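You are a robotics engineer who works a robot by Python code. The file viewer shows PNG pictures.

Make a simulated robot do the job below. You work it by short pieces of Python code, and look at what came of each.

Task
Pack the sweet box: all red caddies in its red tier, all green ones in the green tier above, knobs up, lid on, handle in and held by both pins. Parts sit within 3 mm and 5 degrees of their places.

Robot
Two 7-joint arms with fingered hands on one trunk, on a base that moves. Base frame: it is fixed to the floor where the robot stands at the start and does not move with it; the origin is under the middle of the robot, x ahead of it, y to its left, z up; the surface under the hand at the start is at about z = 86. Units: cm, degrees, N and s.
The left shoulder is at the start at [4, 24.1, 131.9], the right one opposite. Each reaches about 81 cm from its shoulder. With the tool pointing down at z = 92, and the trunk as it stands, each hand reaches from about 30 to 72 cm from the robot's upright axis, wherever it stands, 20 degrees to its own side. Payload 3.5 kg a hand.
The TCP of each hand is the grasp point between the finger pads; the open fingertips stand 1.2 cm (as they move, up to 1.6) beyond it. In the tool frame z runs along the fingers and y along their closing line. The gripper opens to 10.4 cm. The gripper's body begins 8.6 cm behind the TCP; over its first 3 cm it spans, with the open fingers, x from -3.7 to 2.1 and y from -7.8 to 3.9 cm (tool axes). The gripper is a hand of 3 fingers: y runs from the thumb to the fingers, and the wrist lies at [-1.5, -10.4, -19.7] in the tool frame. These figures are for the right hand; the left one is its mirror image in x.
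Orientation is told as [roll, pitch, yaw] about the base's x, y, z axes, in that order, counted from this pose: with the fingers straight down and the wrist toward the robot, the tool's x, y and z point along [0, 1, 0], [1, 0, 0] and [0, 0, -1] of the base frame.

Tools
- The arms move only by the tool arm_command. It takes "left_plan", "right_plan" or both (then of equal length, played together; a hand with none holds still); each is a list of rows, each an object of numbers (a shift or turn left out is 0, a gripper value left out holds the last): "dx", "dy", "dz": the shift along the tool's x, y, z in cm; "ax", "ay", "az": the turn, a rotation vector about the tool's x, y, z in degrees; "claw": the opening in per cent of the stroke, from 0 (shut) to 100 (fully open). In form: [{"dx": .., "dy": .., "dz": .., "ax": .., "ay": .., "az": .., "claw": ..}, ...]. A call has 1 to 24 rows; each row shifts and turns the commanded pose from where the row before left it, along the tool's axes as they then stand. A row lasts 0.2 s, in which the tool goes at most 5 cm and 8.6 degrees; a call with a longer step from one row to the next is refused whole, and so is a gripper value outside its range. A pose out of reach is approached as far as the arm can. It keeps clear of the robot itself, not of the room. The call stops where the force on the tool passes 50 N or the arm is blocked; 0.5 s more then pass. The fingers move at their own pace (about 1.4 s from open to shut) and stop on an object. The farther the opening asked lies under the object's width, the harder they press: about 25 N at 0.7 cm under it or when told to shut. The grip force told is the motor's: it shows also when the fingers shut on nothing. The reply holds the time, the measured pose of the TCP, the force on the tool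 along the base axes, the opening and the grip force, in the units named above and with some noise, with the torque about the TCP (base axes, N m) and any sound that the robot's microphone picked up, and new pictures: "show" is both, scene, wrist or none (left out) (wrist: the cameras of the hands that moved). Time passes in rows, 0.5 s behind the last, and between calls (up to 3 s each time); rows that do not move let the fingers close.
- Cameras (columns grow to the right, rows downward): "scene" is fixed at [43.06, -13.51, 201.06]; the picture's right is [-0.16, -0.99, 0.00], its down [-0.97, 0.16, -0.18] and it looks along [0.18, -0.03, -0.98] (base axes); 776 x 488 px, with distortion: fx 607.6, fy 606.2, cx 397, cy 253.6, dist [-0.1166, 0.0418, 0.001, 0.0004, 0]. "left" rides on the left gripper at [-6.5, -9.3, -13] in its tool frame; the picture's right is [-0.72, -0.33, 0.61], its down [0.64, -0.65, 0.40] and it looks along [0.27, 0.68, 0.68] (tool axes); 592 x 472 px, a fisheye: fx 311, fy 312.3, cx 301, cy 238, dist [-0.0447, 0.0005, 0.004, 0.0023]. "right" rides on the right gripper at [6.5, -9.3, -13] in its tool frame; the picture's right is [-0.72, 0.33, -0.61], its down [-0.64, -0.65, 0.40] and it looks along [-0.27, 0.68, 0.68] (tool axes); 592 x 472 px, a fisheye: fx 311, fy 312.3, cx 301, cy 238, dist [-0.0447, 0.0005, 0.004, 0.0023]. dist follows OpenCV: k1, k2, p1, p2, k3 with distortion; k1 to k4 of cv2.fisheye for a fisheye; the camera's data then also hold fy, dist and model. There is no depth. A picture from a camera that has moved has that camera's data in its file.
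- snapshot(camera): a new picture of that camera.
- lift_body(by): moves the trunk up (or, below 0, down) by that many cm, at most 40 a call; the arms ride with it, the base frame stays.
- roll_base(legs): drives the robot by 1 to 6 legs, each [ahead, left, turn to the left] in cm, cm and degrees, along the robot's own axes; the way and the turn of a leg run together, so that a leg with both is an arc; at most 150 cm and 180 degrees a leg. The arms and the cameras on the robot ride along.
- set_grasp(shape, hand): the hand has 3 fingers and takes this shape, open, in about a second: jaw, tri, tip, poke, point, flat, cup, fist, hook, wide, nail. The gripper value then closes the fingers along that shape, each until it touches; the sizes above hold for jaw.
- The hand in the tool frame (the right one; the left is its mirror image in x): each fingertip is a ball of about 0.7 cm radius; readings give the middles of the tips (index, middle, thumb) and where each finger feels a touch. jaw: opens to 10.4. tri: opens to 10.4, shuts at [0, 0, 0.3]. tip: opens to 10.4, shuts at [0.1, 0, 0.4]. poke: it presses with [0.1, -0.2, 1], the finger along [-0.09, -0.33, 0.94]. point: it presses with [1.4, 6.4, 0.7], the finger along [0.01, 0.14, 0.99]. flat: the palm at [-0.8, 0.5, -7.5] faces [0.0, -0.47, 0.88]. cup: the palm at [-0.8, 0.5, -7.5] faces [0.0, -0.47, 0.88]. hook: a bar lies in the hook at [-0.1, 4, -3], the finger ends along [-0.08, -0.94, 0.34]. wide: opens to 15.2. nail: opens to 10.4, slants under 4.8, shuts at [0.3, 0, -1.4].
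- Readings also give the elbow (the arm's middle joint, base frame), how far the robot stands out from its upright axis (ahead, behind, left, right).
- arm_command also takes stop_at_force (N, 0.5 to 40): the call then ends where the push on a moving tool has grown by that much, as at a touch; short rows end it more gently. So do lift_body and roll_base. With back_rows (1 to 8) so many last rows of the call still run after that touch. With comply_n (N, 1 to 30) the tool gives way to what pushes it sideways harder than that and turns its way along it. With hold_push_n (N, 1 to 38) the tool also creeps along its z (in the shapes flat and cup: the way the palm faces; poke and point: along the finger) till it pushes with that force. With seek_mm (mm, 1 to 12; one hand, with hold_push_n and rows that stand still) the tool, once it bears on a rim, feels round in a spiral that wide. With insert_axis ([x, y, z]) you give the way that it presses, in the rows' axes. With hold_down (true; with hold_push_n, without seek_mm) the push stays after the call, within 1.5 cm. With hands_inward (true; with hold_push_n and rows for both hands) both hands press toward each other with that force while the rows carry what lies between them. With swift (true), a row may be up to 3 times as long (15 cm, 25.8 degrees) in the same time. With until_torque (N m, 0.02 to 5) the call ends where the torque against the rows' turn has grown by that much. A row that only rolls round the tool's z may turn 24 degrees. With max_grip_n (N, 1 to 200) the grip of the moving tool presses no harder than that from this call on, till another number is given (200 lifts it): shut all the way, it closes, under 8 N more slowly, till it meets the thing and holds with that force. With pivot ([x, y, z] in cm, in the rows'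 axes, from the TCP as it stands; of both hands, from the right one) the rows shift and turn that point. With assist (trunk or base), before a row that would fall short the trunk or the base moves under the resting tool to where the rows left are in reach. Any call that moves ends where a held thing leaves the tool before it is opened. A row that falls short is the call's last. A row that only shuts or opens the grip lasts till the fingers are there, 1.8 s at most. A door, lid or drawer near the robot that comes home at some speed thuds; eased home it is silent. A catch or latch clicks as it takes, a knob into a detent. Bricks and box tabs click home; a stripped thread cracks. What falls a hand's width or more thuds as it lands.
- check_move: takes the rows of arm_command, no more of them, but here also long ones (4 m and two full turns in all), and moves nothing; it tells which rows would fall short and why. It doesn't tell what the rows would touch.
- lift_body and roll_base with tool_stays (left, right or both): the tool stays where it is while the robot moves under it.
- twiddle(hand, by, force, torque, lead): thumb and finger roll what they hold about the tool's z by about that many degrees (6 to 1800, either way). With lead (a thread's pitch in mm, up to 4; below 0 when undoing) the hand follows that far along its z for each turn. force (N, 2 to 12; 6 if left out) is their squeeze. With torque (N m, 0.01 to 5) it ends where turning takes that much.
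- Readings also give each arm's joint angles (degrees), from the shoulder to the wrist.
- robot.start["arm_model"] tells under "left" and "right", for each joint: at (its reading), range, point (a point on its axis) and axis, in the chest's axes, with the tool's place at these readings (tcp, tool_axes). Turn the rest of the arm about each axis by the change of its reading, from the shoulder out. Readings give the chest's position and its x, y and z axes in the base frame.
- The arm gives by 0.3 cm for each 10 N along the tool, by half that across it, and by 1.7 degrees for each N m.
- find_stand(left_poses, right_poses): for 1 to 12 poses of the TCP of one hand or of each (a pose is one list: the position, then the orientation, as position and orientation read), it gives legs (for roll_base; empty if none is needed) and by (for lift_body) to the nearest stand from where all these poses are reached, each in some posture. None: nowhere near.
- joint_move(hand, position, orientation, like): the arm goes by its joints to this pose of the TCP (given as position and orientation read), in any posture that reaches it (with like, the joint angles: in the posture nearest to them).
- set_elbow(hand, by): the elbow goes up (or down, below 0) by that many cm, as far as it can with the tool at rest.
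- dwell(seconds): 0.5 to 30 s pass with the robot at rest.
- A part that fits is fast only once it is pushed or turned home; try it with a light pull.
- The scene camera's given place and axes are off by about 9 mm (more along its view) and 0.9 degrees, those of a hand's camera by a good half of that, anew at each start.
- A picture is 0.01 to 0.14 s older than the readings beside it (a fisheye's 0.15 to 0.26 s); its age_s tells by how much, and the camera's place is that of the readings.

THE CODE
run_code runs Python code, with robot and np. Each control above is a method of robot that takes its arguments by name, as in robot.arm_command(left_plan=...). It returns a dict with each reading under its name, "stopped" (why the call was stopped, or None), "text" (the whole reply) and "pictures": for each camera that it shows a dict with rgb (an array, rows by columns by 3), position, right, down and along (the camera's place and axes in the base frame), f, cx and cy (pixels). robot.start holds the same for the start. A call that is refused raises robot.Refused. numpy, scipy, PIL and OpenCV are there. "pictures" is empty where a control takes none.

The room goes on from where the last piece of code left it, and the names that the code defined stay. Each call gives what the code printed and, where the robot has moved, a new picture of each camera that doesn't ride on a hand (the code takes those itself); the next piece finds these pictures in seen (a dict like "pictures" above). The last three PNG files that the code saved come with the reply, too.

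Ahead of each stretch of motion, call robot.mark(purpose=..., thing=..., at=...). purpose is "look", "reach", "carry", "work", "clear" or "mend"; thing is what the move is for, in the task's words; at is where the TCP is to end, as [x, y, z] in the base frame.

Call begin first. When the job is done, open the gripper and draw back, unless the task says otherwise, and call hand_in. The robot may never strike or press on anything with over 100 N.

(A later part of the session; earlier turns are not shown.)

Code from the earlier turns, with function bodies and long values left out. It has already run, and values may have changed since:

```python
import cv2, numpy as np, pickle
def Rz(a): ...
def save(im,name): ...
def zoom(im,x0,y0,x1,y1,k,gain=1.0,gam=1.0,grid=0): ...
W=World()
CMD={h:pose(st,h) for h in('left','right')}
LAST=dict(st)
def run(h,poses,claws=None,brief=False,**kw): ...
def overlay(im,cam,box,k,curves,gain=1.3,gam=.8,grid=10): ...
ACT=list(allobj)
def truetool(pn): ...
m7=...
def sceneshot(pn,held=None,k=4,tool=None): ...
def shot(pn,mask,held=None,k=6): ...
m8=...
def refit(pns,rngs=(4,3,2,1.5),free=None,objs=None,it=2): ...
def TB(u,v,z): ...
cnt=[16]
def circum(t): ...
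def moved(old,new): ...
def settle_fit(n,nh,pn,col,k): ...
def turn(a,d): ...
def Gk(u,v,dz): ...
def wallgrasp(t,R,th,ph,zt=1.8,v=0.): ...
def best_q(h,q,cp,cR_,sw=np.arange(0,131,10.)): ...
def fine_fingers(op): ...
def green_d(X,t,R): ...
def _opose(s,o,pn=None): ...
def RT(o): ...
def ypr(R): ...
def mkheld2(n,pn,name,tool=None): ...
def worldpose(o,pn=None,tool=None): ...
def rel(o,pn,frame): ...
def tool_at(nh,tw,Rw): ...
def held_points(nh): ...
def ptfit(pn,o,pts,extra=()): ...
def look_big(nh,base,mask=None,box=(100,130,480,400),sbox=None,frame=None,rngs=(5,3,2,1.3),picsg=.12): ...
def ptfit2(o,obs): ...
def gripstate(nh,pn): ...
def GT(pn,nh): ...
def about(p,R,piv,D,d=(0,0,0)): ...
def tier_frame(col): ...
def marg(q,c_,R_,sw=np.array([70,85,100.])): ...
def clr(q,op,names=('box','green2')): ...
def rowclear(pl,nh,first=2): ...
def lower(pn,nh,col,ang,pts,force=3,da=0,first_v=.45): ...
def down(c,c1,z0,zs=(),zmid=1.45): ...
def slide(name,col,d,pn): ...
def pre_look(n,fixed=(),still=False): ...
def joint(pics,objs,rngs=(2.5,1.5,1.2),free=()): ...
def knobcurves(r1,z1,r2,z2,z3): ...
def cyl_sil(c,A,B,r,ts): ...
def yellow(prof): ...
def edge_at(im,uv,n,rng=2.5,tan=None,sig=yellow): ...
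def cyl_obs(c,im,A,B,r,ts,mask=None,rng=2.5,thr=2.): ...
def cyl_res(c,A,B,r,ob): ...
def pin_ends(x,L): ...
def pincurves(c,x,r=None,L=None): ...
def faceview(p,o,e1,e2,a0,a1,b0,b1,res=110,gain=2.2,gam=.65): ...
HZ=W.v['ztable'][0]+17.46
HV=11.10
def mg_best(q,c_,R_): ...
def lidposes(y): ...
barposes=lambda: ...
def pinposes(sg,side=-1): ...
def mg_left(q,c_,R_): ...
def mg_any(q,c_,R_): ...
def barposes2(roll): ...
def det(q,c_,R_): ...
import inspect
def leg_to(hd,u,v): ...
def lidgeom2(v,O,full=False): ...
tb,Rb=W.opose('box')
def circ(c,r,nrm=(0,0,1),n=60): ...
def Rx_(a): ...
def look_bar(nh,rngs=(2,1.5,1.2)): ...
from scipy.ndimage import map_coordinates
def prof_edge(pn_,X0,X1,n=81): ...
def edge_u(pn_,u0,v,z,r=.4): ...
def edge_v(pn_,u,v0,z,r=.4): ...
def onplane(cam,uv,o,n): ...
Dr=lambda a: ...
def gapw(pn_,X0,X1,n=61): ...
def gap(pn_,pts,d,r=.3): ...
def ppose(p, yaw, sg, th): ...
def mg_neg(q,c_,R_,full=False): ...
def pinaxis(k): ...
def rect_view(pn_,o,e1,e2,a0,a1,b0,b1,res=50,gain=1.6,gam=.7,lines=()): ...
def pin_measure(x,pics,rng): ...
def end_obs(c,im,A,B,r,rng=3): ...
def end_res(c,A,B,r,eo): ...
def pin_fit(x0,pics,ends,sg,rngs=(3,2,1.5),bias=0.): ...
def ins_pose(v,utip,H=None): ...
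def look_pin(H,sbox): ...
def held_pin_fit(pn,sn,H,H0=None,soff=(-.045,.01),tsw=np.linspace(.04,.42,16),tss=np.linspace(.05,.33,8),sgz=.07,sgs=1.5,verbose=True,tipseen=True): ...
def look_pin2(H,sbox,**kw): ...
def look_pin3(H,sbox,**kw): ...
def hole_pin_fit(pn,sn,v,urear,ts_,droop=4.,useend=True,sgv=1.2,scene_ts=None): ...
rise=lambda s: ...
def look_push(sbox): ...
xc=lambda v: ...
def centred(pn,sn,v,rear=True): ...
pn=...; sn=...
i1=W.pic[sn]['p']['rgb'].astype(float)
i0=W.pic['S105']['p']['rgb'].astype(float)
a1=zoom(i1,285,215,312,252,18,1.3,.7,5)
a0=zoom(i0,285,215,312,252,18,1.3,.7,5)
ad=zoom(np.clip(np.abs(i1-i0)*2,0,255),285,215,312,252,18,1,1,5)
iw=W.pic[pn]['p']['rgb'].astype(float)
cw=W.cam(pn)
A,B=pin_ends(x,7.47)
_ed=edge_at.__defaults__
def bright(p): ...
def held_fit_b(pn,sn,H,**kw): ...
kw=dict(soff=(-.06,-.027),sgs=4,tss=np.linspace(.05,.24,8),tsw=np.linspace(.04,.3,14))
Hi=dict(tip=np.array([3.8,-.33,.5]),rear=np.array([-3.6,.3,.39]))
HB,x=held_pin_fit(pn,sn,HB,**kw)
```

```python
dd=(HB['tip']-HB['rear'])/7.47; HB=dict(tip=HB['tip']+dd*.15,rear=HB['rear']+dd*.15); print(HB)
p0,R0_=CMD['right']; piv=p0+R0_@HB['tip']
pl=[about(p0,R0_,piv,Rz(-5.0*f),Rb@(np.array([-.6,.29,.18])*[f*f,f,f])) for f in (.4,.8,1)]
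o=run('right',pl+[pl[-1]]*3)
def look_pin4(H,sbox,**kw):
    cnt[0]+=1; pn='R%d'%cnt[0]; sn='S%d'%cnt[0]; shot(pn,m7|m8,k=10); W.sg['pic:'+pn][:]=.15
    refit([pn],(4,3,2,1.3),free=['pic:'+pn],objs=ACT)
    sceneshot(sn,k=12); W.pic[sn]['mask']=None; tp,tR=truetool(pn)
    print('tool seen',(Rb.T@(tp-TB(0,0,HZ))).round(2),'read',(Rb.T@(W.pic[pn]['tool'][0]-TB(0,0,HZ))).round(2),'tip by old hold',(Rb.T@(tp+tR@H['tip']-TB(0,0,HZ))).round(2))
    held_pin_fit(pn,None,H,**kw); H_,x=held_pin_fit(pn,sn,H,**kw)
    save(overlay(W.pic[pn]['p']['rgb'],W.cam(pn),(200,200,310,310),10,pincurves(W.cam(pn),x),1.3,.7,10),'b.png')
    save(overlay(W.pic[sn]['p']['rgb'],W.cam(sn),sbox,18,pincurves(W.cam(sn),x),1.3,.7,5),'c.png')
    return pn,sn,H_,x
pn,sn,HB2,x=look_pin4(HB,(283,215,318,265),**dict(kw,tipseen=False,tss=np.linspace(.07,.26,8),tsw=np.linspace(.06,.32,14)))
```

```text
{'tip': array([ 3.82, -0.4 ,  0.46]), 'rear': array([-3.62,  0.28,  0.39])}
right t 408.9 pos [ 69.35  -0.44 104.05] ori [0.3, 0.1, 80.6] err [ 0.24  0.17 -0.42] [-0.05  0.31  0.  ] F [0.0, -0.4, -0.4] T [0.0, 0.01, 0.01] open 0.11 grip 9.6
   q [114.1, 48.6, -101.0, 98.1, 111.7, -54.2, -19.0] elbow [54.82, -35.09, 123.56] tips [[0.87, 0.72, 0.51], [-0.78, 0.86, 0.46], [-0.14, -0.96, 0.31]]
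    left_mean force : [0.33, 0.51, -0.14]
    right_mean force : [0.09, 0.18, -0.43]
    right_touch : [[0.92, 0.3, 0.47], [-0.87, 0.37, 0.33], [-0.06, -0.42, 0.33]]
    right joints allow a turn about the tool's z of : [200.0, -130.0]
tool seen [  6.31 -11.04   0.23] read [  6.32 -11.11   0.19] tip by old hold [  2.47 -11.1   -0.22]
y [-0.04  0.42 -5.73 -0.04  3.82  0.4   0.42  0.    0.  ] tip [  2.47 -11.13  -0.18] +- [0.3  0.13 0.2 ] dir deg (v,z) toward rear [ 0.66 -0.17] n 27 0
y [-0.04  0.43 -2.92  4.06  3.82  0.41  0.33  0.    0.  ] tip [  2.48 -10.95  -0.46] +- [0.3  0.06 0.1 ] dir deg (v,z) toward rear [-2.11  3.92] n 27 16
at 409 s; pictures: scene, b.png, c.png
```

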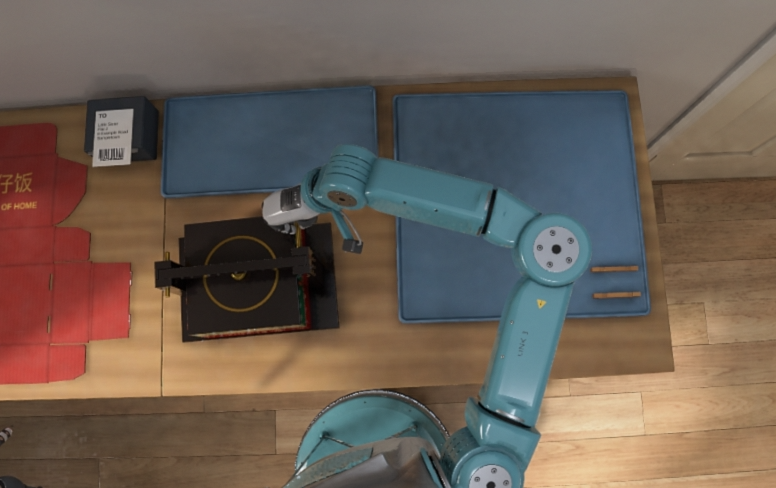

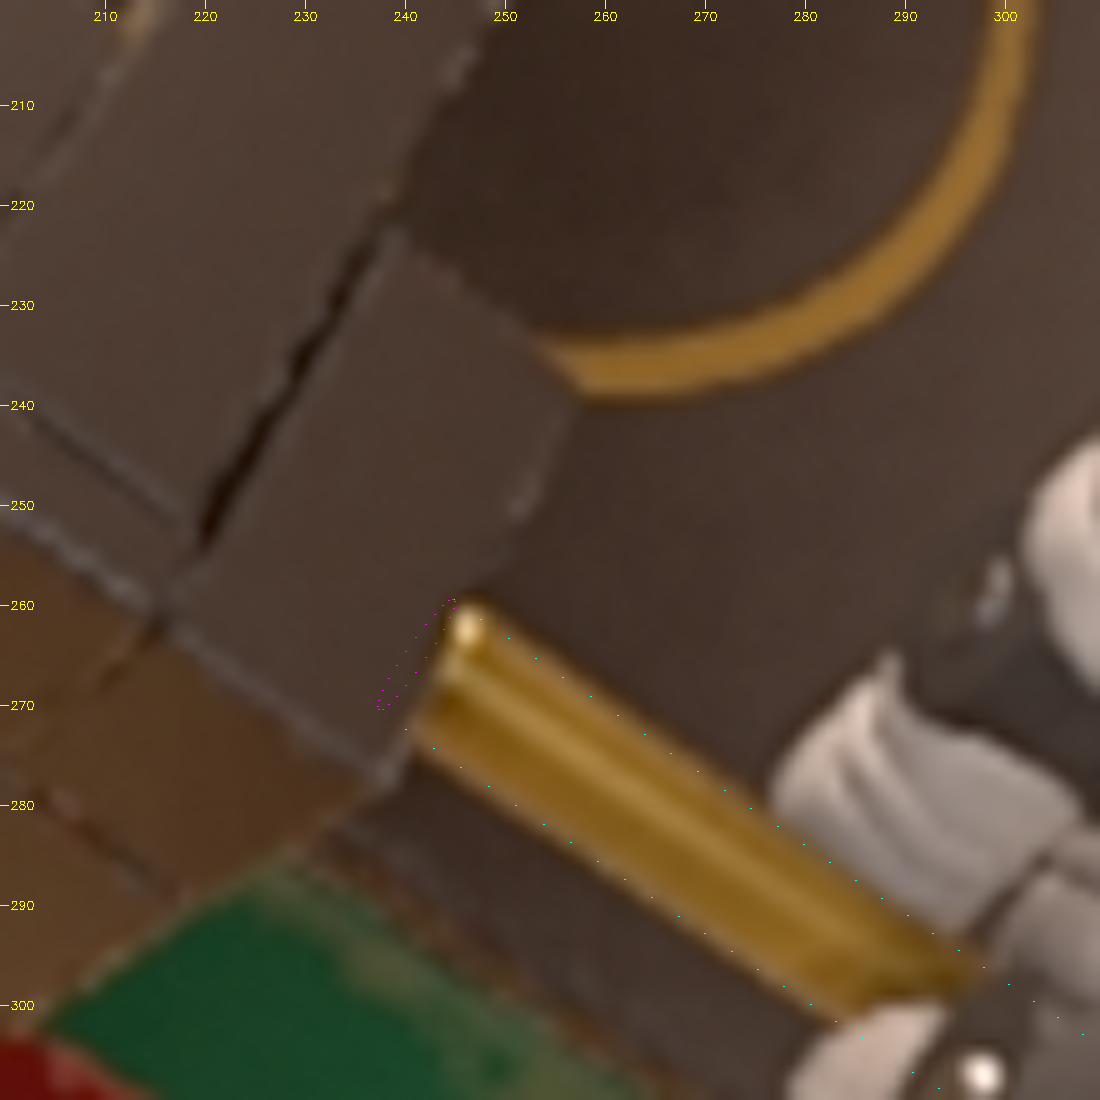

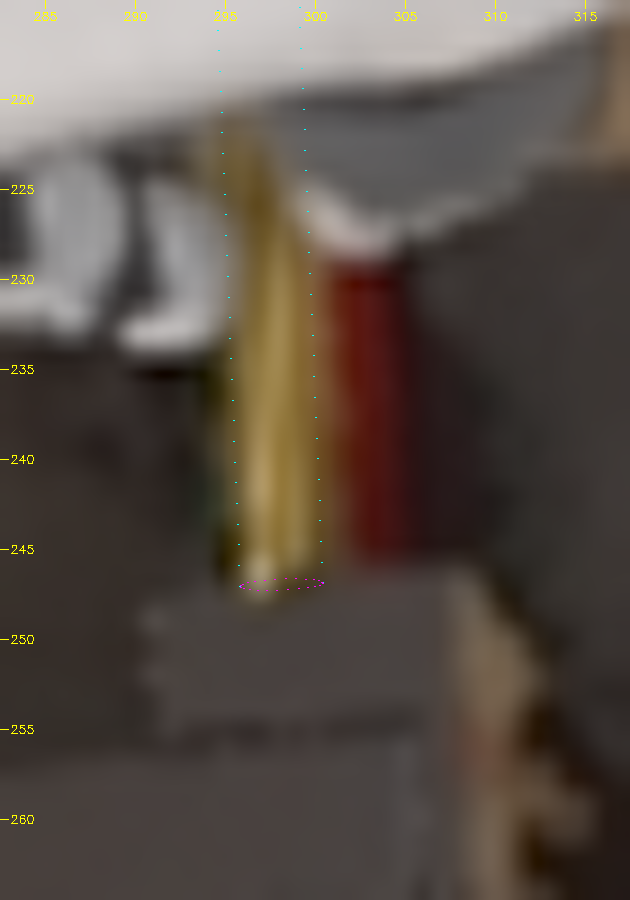

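```python
r=robot.snapshot(camera='right'); print([k for k in r.keys()]); print(r['text'][:600])
T=[]
for i in range(40):
    r=robot.snapshot(camera='right')
    if 'right_touch' in r and r['right_touch'] and all(t is not None for t in r['right_touch']): T.append(r['right_touch'])
T=np.array(T); print(T.shape); 
if len(T): print(T.mean(0).round(3),T.std(0).round(3))
save(W.draw(pn,(150,190,280,320),8,1.8,.7),'a.png')
```

```text
['stopped', 'text', 'taken', 'pictures']
taken
(0,)
at 409 s; pictures: a.png
```

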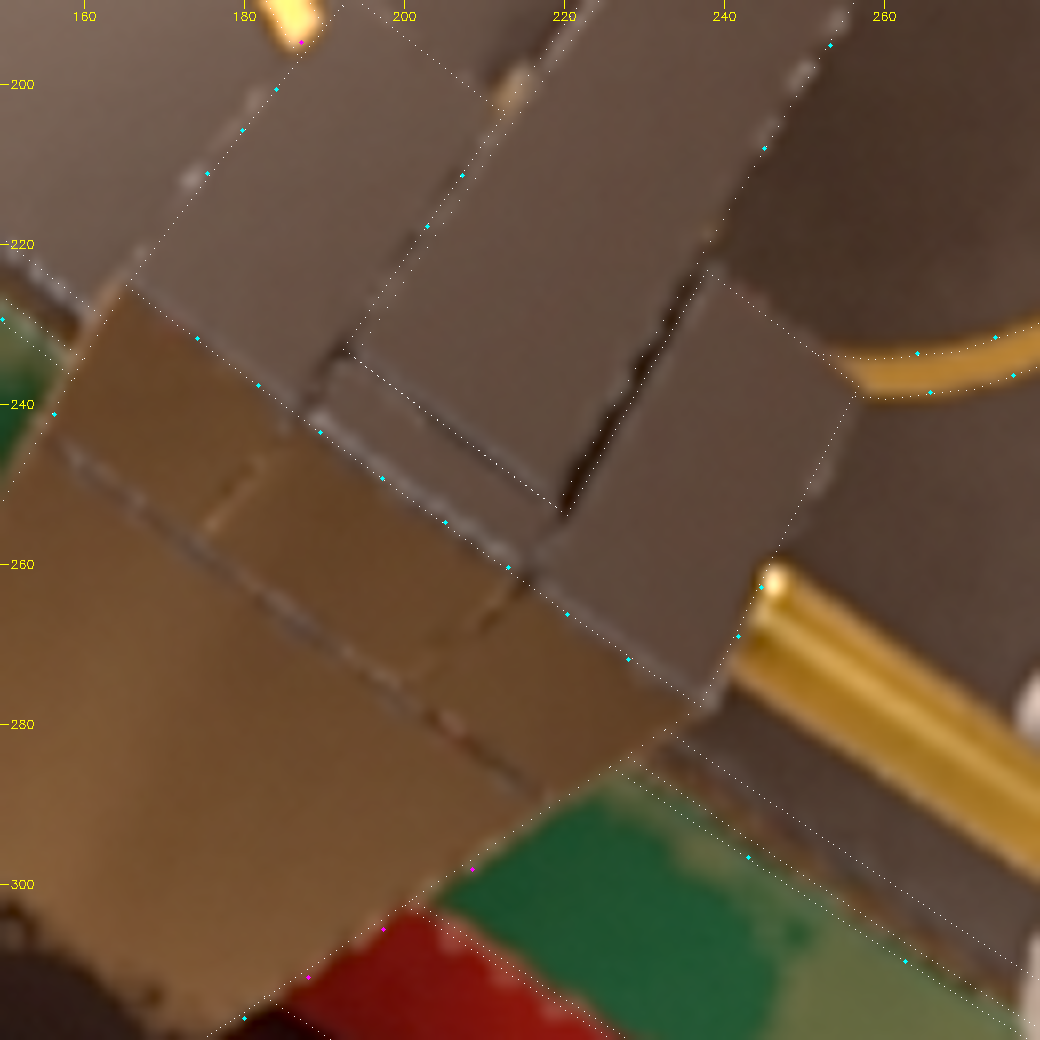

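```python
r=robot.check_move(right_plan=[{}]); print([k for k in r.keys()][:40])
T=[]
if 'right_touch' in r:
    for i in range(30):
        r=robot.check_move(right_plan=[{}])
        if all(t is not None for t in r['right_touch']): T.append(r['right_touch'])
    T=np.array(T); print(T.shape,T.mean(0).round(3),T.std(0).round(3),r['clock'] if 'clock' in r else None)
# rectified overhead strips at the hole's height, across v
def strip(s_,us,z):
    c=W.cam(s_); im=W.pic[s_]['p']['rgb'].astype(float); vs=np.arange(-10.3,-12.01,-.1)
    out=[]
    for u_ in us:
        uv=c.proj(np.array([TB(u_,v_,z) for v_ in vs])); out.append([map_coordinates(im[...,k],[uv[:,1],uv[:,0]],order=3) for k in range(3)])
    return vs,np.mean(out,0)
for s_,us in (('S88',np.linspace(2.9,4.2,6)),('S110',np.linspace(3.5,3.9,3)),('S111',np.linspace(2.9,3.4,4)),('S111',np.linspace(3.8,4.3,4))):
    vs,P=strip(s_,us,HZ-.3); print(s_,us[0]); 
    if s_=='S88': print('v ',(-vs*10).round().astype(int))
    for k in range(3): print(' ','RGB'[k],P[k].round().astype(int))
```

```text
['stopped', 'text', 'every row is in reach', 'right fingertips at the last pose, as now bent (base frame)', 'pictures']
S88 2.9
v  [103 104 105 106 107 108 109 110 111 112 113 114 115 116 117 118 119 120]
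  R [27 25 24 21 16 12 10 12 18 28 40 48 51 51 50 47 44 38]
  G [28 30 33 35 34 32 30 28 28 28 27 24 17 11  8  6  7  7]
  B [26 26 28 27 25 21 18 16 16 16 17 15 11  7  5  4  5  6]
S110 3.5
  R [ 19  22  28  32  36  47  72 104 112 102 100  96  83  72  61  48  37  30]
  G [19 24 30 34 35 39 57 83 87 77 75 73 61 50 38 23 12  6]
  B [15 19 23 23 19 15 24 42 41 28 29 31 26 23 19 11  5  3]
S111 2.9
  R [17 20 27 43 69 96 99 87 88 82 64 53 49 44 39 35 33 30]
  G [17 19 24 34 55 77 77 65 67 63 46 34 28 19 11  6  5  5]
  B [12 11 11 14 26 41 36 24 27 28 17 12 13 10  6  3  4  5]
S111 3.8
  R [17 20 29 43 62 84 98 97 90 81 73 68 62 55 49 44 40 35]
  G [14 16 23 33 48 65 76 75 68 59 51 43 35 24 15  8  6  6]
  B [ 9  8 10 13 19 30 36 32 27 21 18 18 16 11  7  4  4  5]
at 409 s; pictures: scene
```

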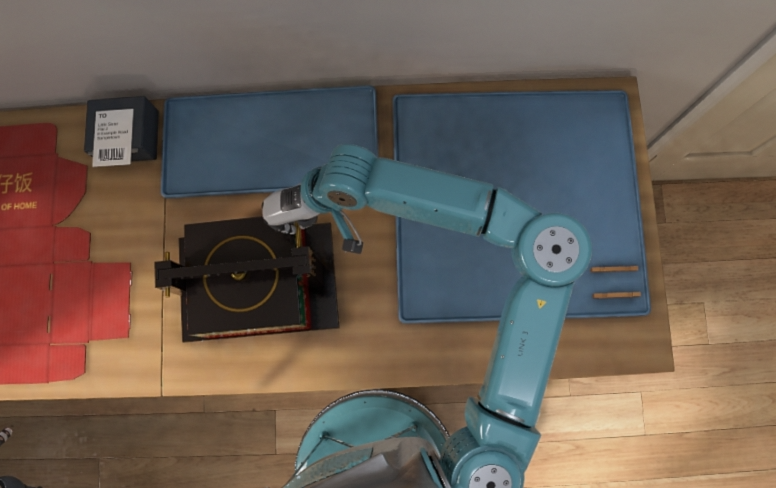

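```python
p0,R0_=CMD['right']
pl=[(p0+Rb@(np.array([-.12,.02,.18])*f),R0_) for f in (.6,1)]
o=run('right',pl+[pl[-1]]*2)
kw2=dict(kw,tipseen=False,tsw=np.linspace(.09,.32,14))
pn,sn,HB3,x=look_pin3(HB,(283,215,318,265),**kw2)
vs,P=strip(sn,np.linspace(2.9,3.8,6),HZ); vs,P0=strip('S88',np.linspace(2.9,3.8,6),HZ); print((-vs*10).round().astype(int)); print((P[1]-P0[1]).round().astype(int))
```

```text
right t 409.8 pos [ 69.22  -0.53 104.28] ori [0.3, 0.1, 80.6] err [ 0.23  0.05 -0.37] [-0.05  0.31  0.  ] F [0.1, 0.1, 0.1] T [-0.01, -0.02, -0.03] open 0.11 grip 10.2
   q [114.2, 48.8, -100.9, 98.3, 111.8, -54.4, -18.9] elbow [54.61, -35.26, 123.48] tips [[0.87, 0.72, 0.51], [-0.78, 0.86, 0.46], [-0.14, -0.96, 0.31]]
    left_mean force : [0.14, -0.04, -0.42]
    right_mean force : [-0.11, 0.27, -0.22]
    right_touch : [[0.86, 0.24, 0.51], [-0.9, 0.39, 0.26], [-0.05, -0.41, 0.31]]
    right joints allow a turn about the tool's z of : [200.0, -130.0]
tool seen [  6.21 -11.14   0.4 ] read [  6.37 -11.19   0.46] tip by old hold [  2.37 -11.21  -0.05]
y [-0.04  0.41 -5.66  0.32  3.82  0.4   0.42  0.    0.  ] tip [  2.37 -11.22  -0.02] +- [0.3  0.13 0.2 ] dir deg (v,z) toward rear [0.66 0.15] n 26 0
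[103 104 105 106 107 108 109 110 111 112 113 114 115 116 117 118 119 120]
[-15 -12 -11  -9  -2  13  31  39  43  47  39  27  25  24  16   6   0  -1]
at 410 s; pictures: scene, b.png, c.png
```

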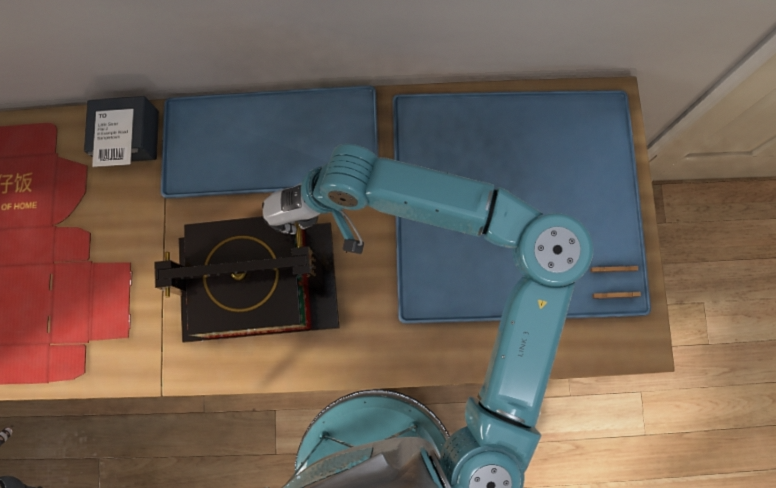

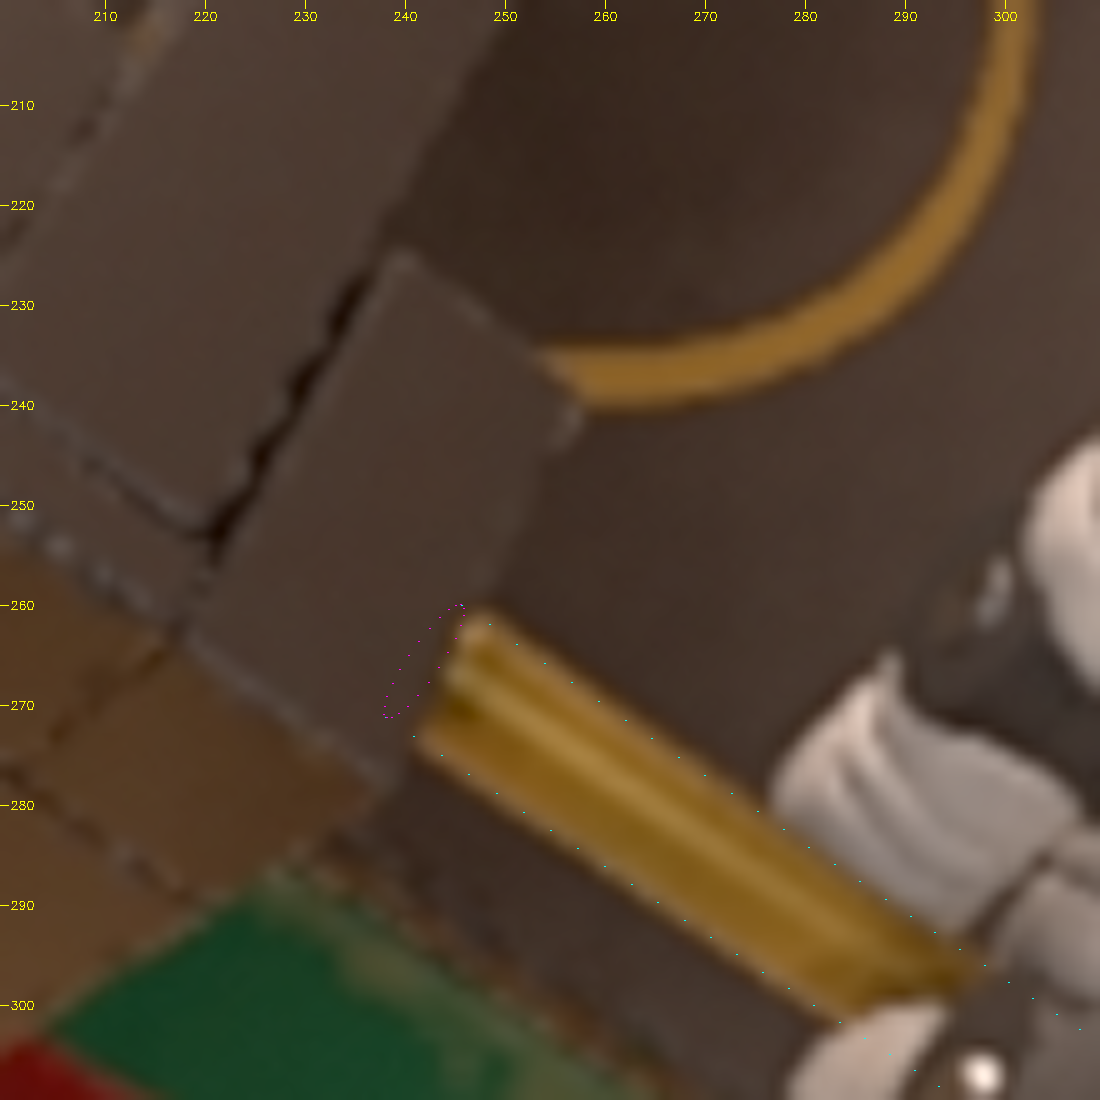

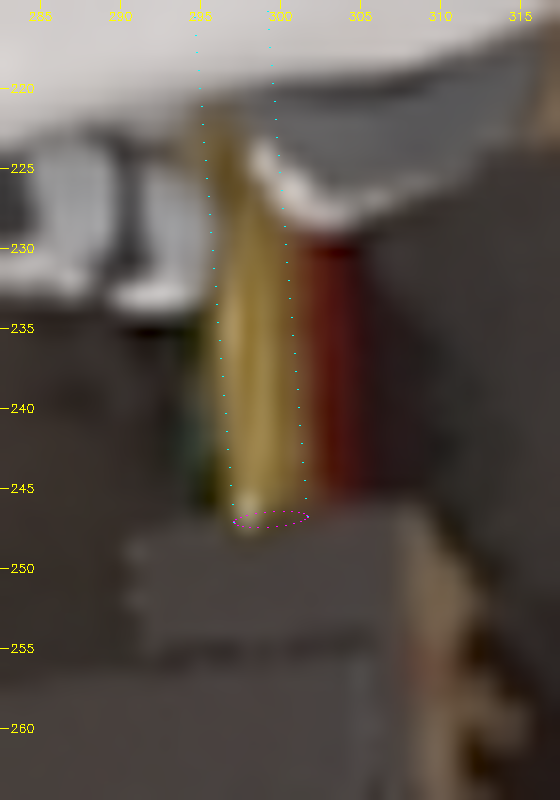

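```python
p0,R0_=CMD['right']
steps=np.cumsum([.03,.06,.08,.08,.08,.08,.1,.14,.2,.25,.22,.16,.16,.16,.2,.17]); print(steps[-1])
pl=[(p0+Rb@[-s_,.12,.02],R0_) for s_ in steps]
robot.mark(purpose='work',thing='pin',at=[float(x) for x in pl[-1][0]])
o=run('right',pl+[pl[-1]]*2,stop_at_force=3)
pn,sn,HB4,x=look_pin3(HB3,(283,215,318,265),**dict(kw2,tsw=np.linspace(.33,.45,6)))
```

```text
2.17
right t 411.5 pos [ 68.96  -0.49 104.3 ] ori [0.3, 0.1, 80.6] err [ 2.13 -0.2  -0.37] [-0.05  0.31  0.  ] F [2.3, -0.3, -0.7] T [0.02, -0.03, -0.01] open 0.11 grip 10.0
   q [114.3, 48.7, -100.7, 98.7, 111.5, -54.4, -18.3] elbow [54.92, -35.19, 123.73] tips [[0.87, 0.72, 0.51], [-0.78, 0.86, 0.46], [-0.03, -1.04, 0.36]]
    right_touch : [[0.79, 0.33, 0.5], [-0.91, 0.41, 0.34], [-0.06, -0.56, 0.3]]
    right joints allow a turn about the tool's z of : [200.0, -130.0]
    stopped in row 6 (right hand) : the force on the tool changed by as much as was asked; the commanded pose now lies on the row's line, as far along as the tool got
   STOPPED: stopped in row 6 (right hand): the force on the tool changed by as much as was asked; the commanded pose now lies on the row's line, as far along as the tool got
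tool seen [  6.06 -10.99   0.48] read [  6.12 -10.99   0.45] tip by old hold [  2.22 -11.07   0.05]
y [-0.12  0.46 -6.14  1.41  3.81  0.28  0.42  0.    0.  ] tip [  2.22 -11.17  -0.06] +- [0.3  0.14 0.23] dir deg (v,z) toward rear [1.03 1.3 ] n 11 0
at 412 s; pictures: scene, b.png, c.png
```

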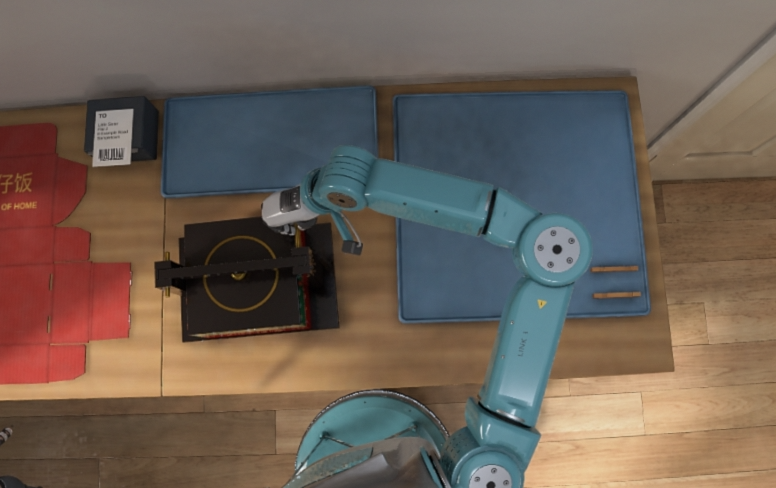

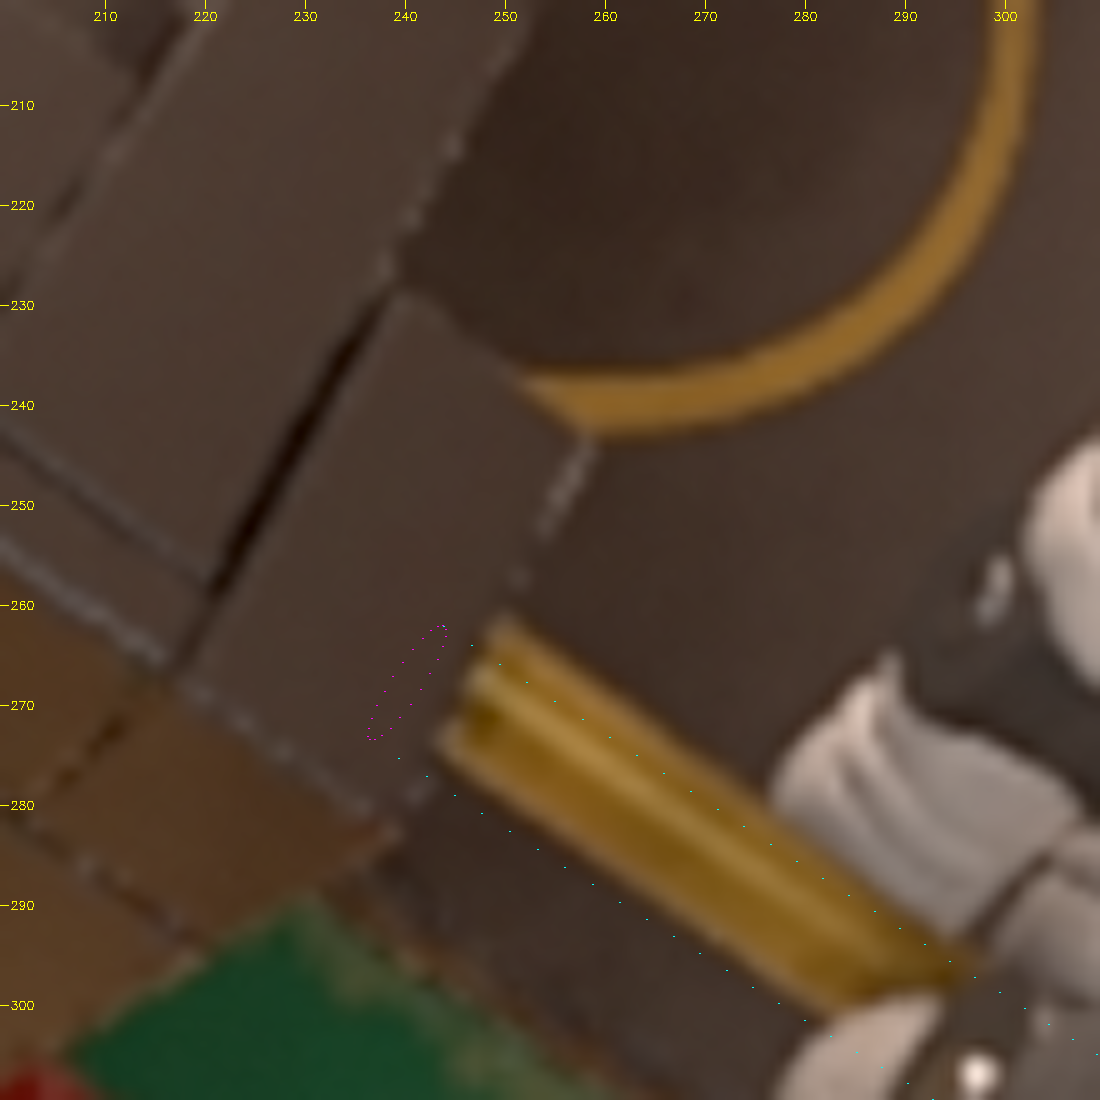

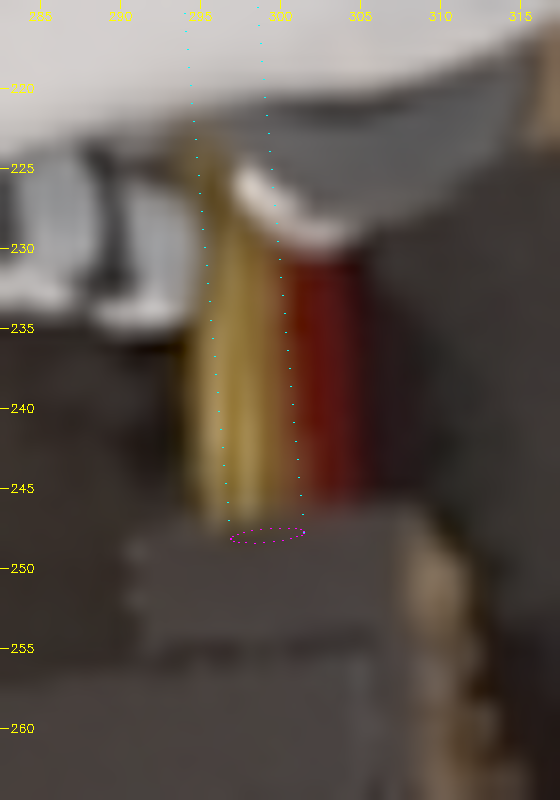

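```python
HB4,x=held_pin_fit(pn,None,HB3,**dict(kw2,tsw=np.linspace(.1,.32,14)))
for s_ in ('S111','S112',sn):
  for us in (np.linspace(2.7,3.1,4),np.linspace(3.4,4.0,4)):
    c=W.cam(s_); vs=np.arange(-10.2,-12.01,-.1)
    def st(s2):
        im=W.pic[s2]['p']['rgb'].astype(float); return np.mean([map_coordinates(im[...,1],W.cam(s2).proj(np.array([TB(u_,v_,HZ) for v_ in vs]))[:,::-1].T,order=3) for u_ in us],0)
    print(s_,us[0],(st(s_)-st('S88')).round().astype(int))
print('        ',(-vs*10).round().astype(int))
save(overlay(W.pic[pn]['p']['rgb'],W.cam(pn),(215,230,305,310),12,pincurves(W.cam(pn),x)+[(circ(TB(2.14,-HV,HZ),.48,Rb[:,0],50),(255,255,0))],1.3,.7,10),'b.png')
save(W.draw(pn,(150,190,280,320),8,1.8,.7),'a.png')
```

```text
y [-0.04  0.41 -5.53 -0.74  3.82  0.4   0.42  0.    0.  ] tip [  2.22 -11.06   0.12] +- [0.3  0.13 0.2 ] dir deg (v,z) toward rear [ 0.41 -0.84] n 26 0
S111 2.7 [ -9  -9 -10 -11  -5  13  37  46  37  37  38  21   6   3   2   0  -1  -2  -2]
S111 3.4 [-16 -16 -13 -10  -5   4  27  49  49  39  35  28  20  18  16  10   4   0  -1]
S112 2.7 [-11 -10 -10 -11 -11  -5   9  29  44  48  42  31  21  18  15  10   4   0  -1]
S112 3.4 [-16 -16 -13 -10  -7  -1  15  34  38  38  46  43  30  28  28  20   8   1  -1]
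S113 2.7 [-13 -12  -7   5  25  39  34  34  47  41  23  12   7   2   0   0  -1  -1   0]
S113 3.4 [-18 -19 -14  -4  13  37  44  37  40  41  29  18  13   9   6   2  -1  -1  -1]
         [102 103 104 105 106 107 108 109 110 111 112 113 114 115 116 117 118 119 120]
at 412 s; pictures: b.png, a.png
```

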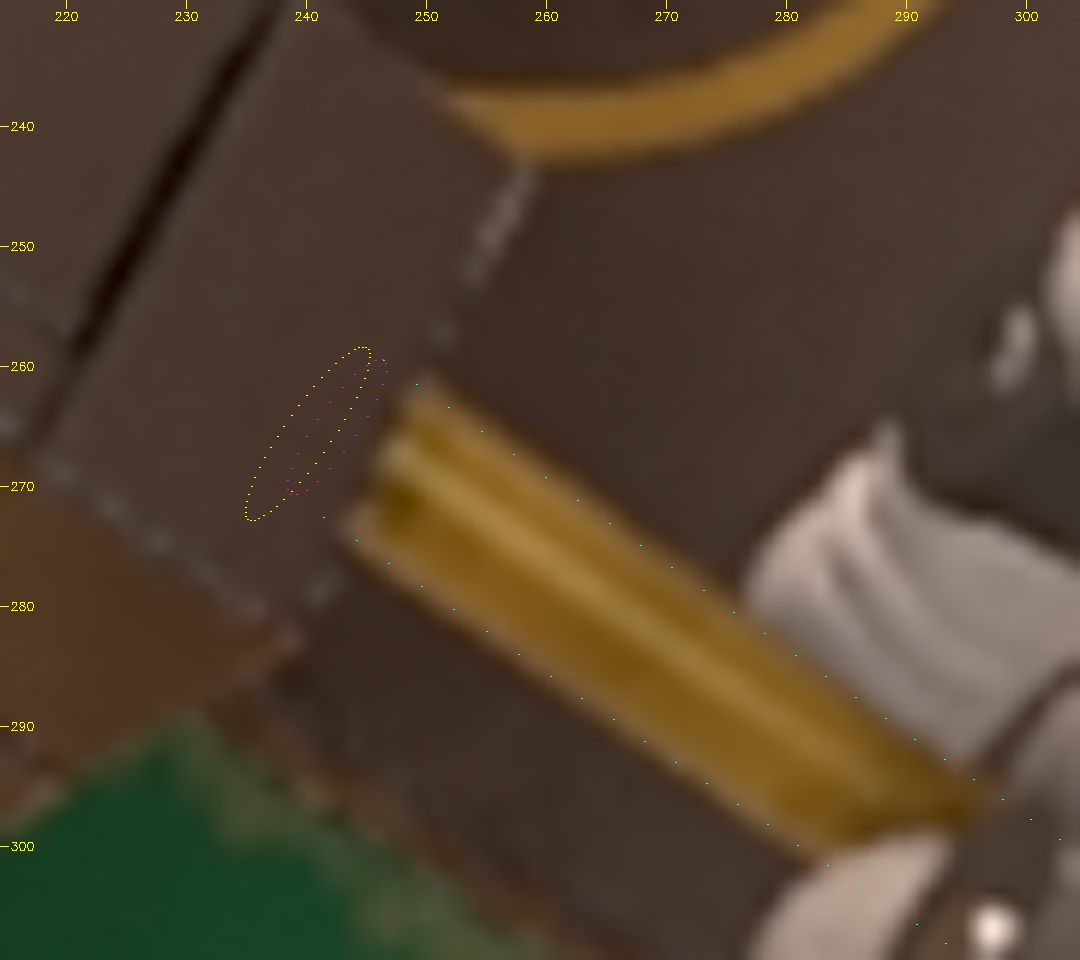

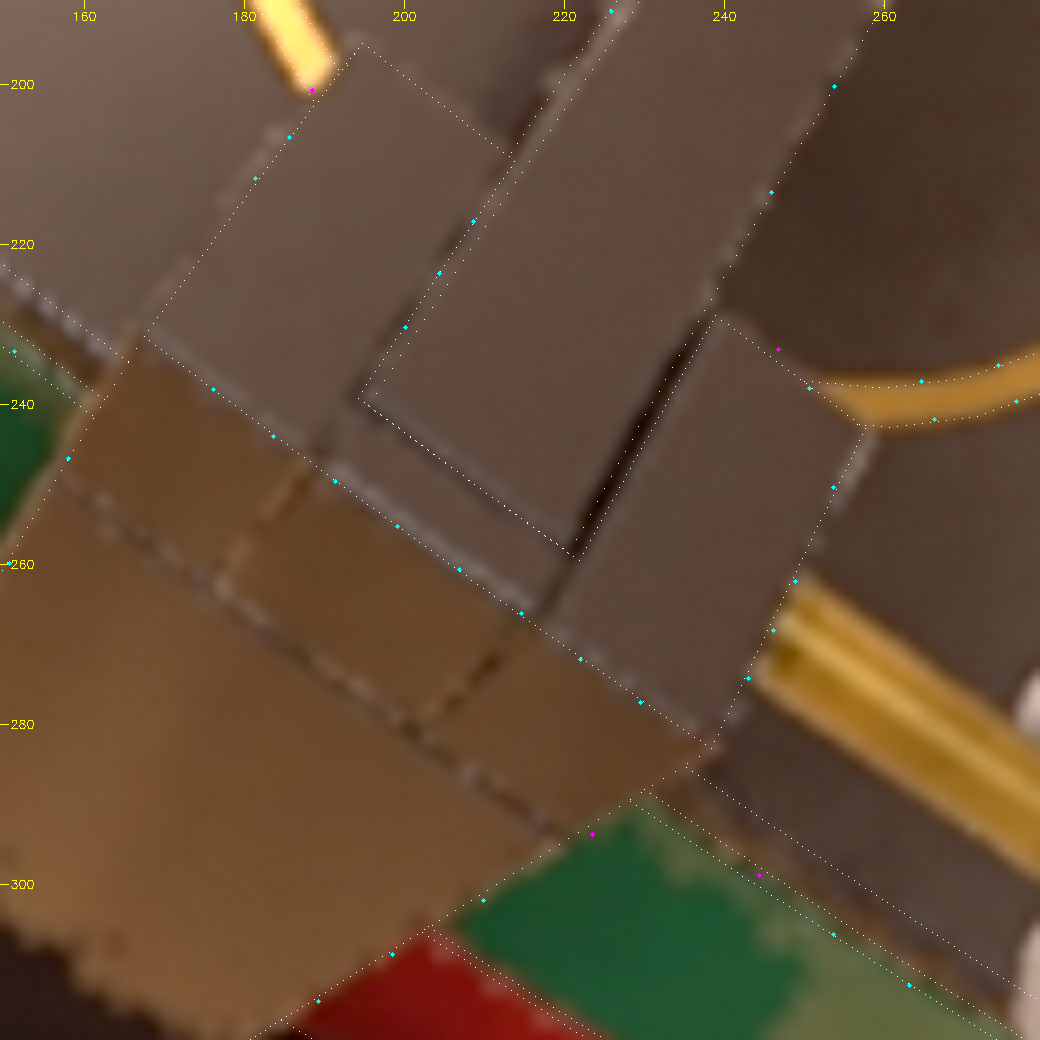

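```python
p0,R0_=CMD['right']
pl=[(p0+Rb@(np.array([.03,-.14,.02])*f),R0_) for f in (.35,.7,1)]
o=run('right',pl+[pl[-1]]*2)
def scene_left_edge(s_,us,ref='S88',v0=-10.2):
    vs=np.arange(v0,v0-1.8,-.02)
    def st(s2):
        im=W.pic[s2]['p']['rgb'].astype(float); return np.mean([map_coordinates(im[...,1],W.cam(s2).proj(np.array([TB(u_,v_,HZ) for v_ in vs]))[:,::-1].T,order=3) for u_ in us],0)
    P=st(s_)-st(ref); return vs[np.argmax(P>17)]
def tip_est(pn,sn,H):
    H_,x=held_pin_fit(pn,None,H,verbose=False,**dict(kw2,tsw=np.linspace(.12,.32,14))); A,B=pin_ends(x,7.47); a_=Rb.T@(A-TB(0,0,HZ))
    c_=a_[1]+.69*a_[2]; s_=scene_left_edge(sn,np.linspace(2.7,3.1,4))-.43+.027; z=(c_-s_)/.535
    print('wrist-only tip',a_.round(2),'| both: v',round(s_-.155*z,2),'z',round(z,2)); return H_,x
pn,sn=look_push(None); HB5,x=tip_est(pn,sn,HB3)
for a_,b_ in (('R111','S111'),('R112','S112'),('R113','S113')): tip_est(a_,b_,HB3)
save(overlay(W.pic[pn]['p']['rgb'],W.cam(pn),(215,230,305,310),12,pincurves(W.cam(pn),x)+[(circ(TB(2.14,-HV,HZ),.48,Rb[:,0],50),(255,255,0))],1.3,.7,10),'b.png')
```

```text
right t 412.8 pos [ 68.94  -0.5  104.22] ori [0.3, 0.1, 80.6] err [-0.04  0.13 -0.1 ] [0. 0. 0.] F [1.9, 0.1, -0.6] T [-0.02, -0.04, 0.03] open 0.11 grip 9.5
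   q [114.2, 48.9, -100.7, 98.7, 111.5, -54.4, -18.4] elbow [54.88, -35.09, 123.79] tips [[0.87, 0.78, 0.46], [-0.78, 0.86, 0.46], [-0.03, -1.04, 0.36]]
Traceback (most recent call last):
  File "code271", line 3, in <module>
    o=run('right',pl+[pl[-1]]*2)
  File "code17", line 44, in run
    CMD[h]=poses[-1]; note(o,(h,),brief)
                      ~~~~^^^^^^^^^^^^^^
  File "code17", line 35, in note
    known=set(st.keys())
              ^^^^^^^
AttributeError: 'function' object has no attribute 'keys'
at 413 s; pictures: scene
```

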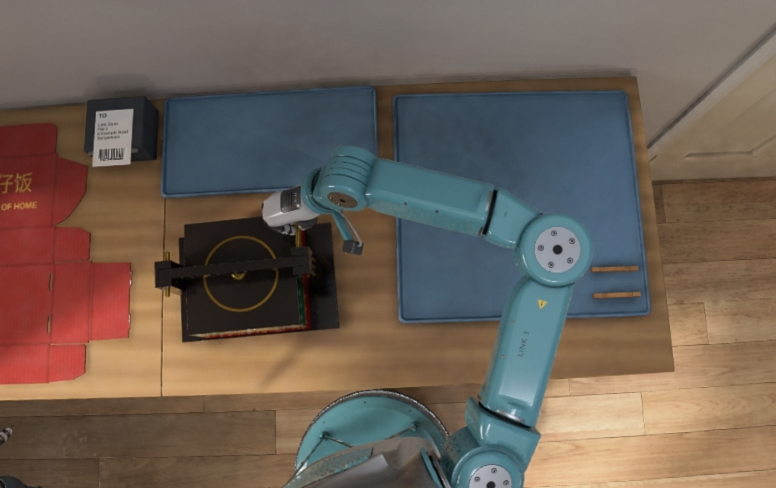

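```python
st=robot.start
print({k:LAST[k] for k in ('right_mean force','right_touch')})
def scene_left_edge(s_,us,ref='S88',v0=-10.2):
    vs=np.arange(v0,v0-1.8,-.02)
    def st2(s2):
        im=W.pic[s2]['p']['rgb'].astype(float); return np.mean([map_coordinates(im[...,1],W.cam(s2).proj(np.array([TB(u_,v_,HZ) for v_ in vs]))[:,::-1].T,order=3) for u_ in us],0)
    P=st2(s_)-st2(ref); return vs[np.argmax(P>17)]
def tip_est(pn,sn,H):
    H_,x=held_pin_fit(pn,None,H,verbose=False,**dict(kw2,tsw=np.linspace(.12,.32,14))); A,B=pin_ends(x,7.47); a_=Rb.T@(A-TB(0,0,HZ))
    c_=a_[1]+.69*a_[2]; s_=scene_left_edge(sn,np.linspace(2.7,3.1,4))-.43+.027; z=(c_-s_)/.535
    print(pn,'wrist-only tip',a_.round(2),'| both: v',round(s_-.155*z,2),'z',round(z,2)); return H_,x
pn,sn=look_push(None); HB5,x=tip_est(pn,sn,HB3)
for a_,b_ in (('R111','S111'),('R112','S112'),('R113','S113')): tip_est(a_,b_,HB3)
save(overlay(W.pic[pn]['p']['rgb'],W.cam(pn),(215,230,305,310),12,pincurves(W.cam(pn),x)+[(circ(TB(2.14,-HV,HZ),.48,Rb[:,0],50),(255,255,0))],1.3,.7,10),'b.png')
```

```text
{'right_mean force': [1.22, -0.27, -0.52], 'right_touch': [[0.87, 0.22, 0.54], [-0.89, 0.38, 0.2], [0.04, -0.42, 0.26]]}
tool seen [  6.09 -11.06   0.45] read [  6.2  -11.04   0.38]
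R114 wrist-only tip [  2.25 -11.1    0.17] | both: v -11.03 z 0.07
R111 wrist-only tip [  2.47 -11.14  -0.17] | both: v -11.09 z -0.24
R112 wrist-only tip [  2.37 -11.24   0.01] | both: v -11.27 z 0.05
R113 wrist-only tip [  2.22 -11.06   0.13] | both: v -10.99 z 0.03
at 413 s; pictures: b.png
```

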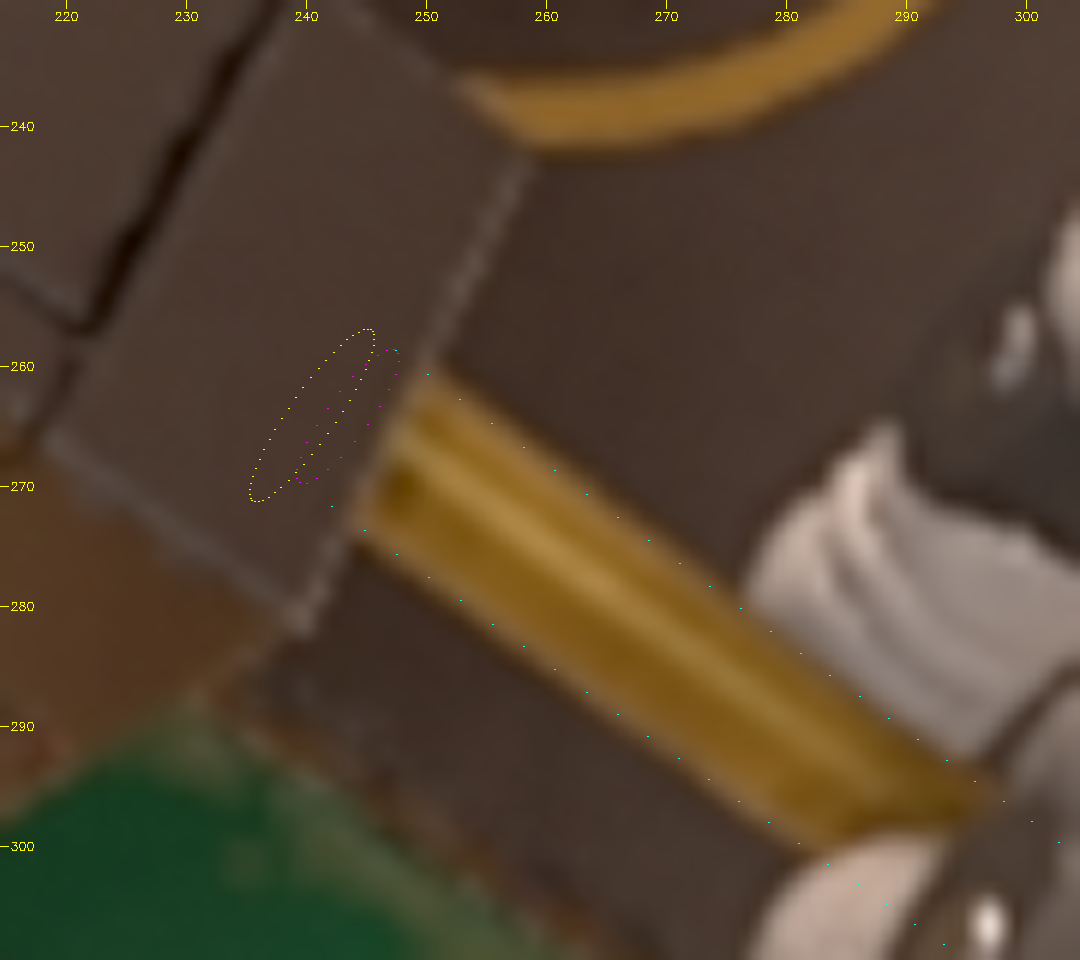

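```python
p0,R0_=CMD['right']
robot.mark(purpose='mend',thing='pin',at=[float(x) for x in p0+Rb@[-1.9,0,0]])
pl=[(p0+Rb@(np.array([.14,-.02,0])*f),R0_) for f in (.6,1)]
o=run('right',pl+[pl[-1]]*2)
pn,sn=look_push(None); HB5,x=tip_est(pn,sn,HB3)
save(overlay(W.pic[pn]['p']['rgb'],W.cam(pn),(215,230,305,310),12,pincurves(W.cam(pn),x)+[(circ(TB(2.14,-HV,HZ),.48,Rb[:,0],50),(255,255,0))],1.3,.7,10),'b.png')
```

```text
right t 413.7 pos [ 69.18  -0.65 104.21] ori [0.3, 0.1, 80.6] err [ 0.06  0.01 -0.11] [0. 0. 0.] F [-0.6, -0.4, -1.4] T [0.02, -0.01, -0.02] open 0.08 grip 10.2
   q [114.1, 48.8, -100.7, 98.5, 111.6, -54.5, -18.7] elbow [54.88, -35.09, 123.79] tips [[0.84, 0.69, 0.53], [-0.78, 0.86, 0.46], [-0.03, -1.04, 0.36]]
    left_mean force : [-0.11, -0.04, 0.11]
    right_mean force : [0.32, 0.4, -0.65]
    right_touch : [[0.92, 0.28, 0.55], [-0.85, 0.4, 0.27], [0.06, -0.54, 0.37]]
    right joints allow a turn about the tool's z of : [200.0, -130.0]
tool seen [  6.18 -11.09   0.42] read [  6.21 -11.19   0.35]
R115 wrist-only tip [  2.34 -11.18   0.06] | both: v -11.12 z -0.03
at 414 s; pictures: scene, b.png
```

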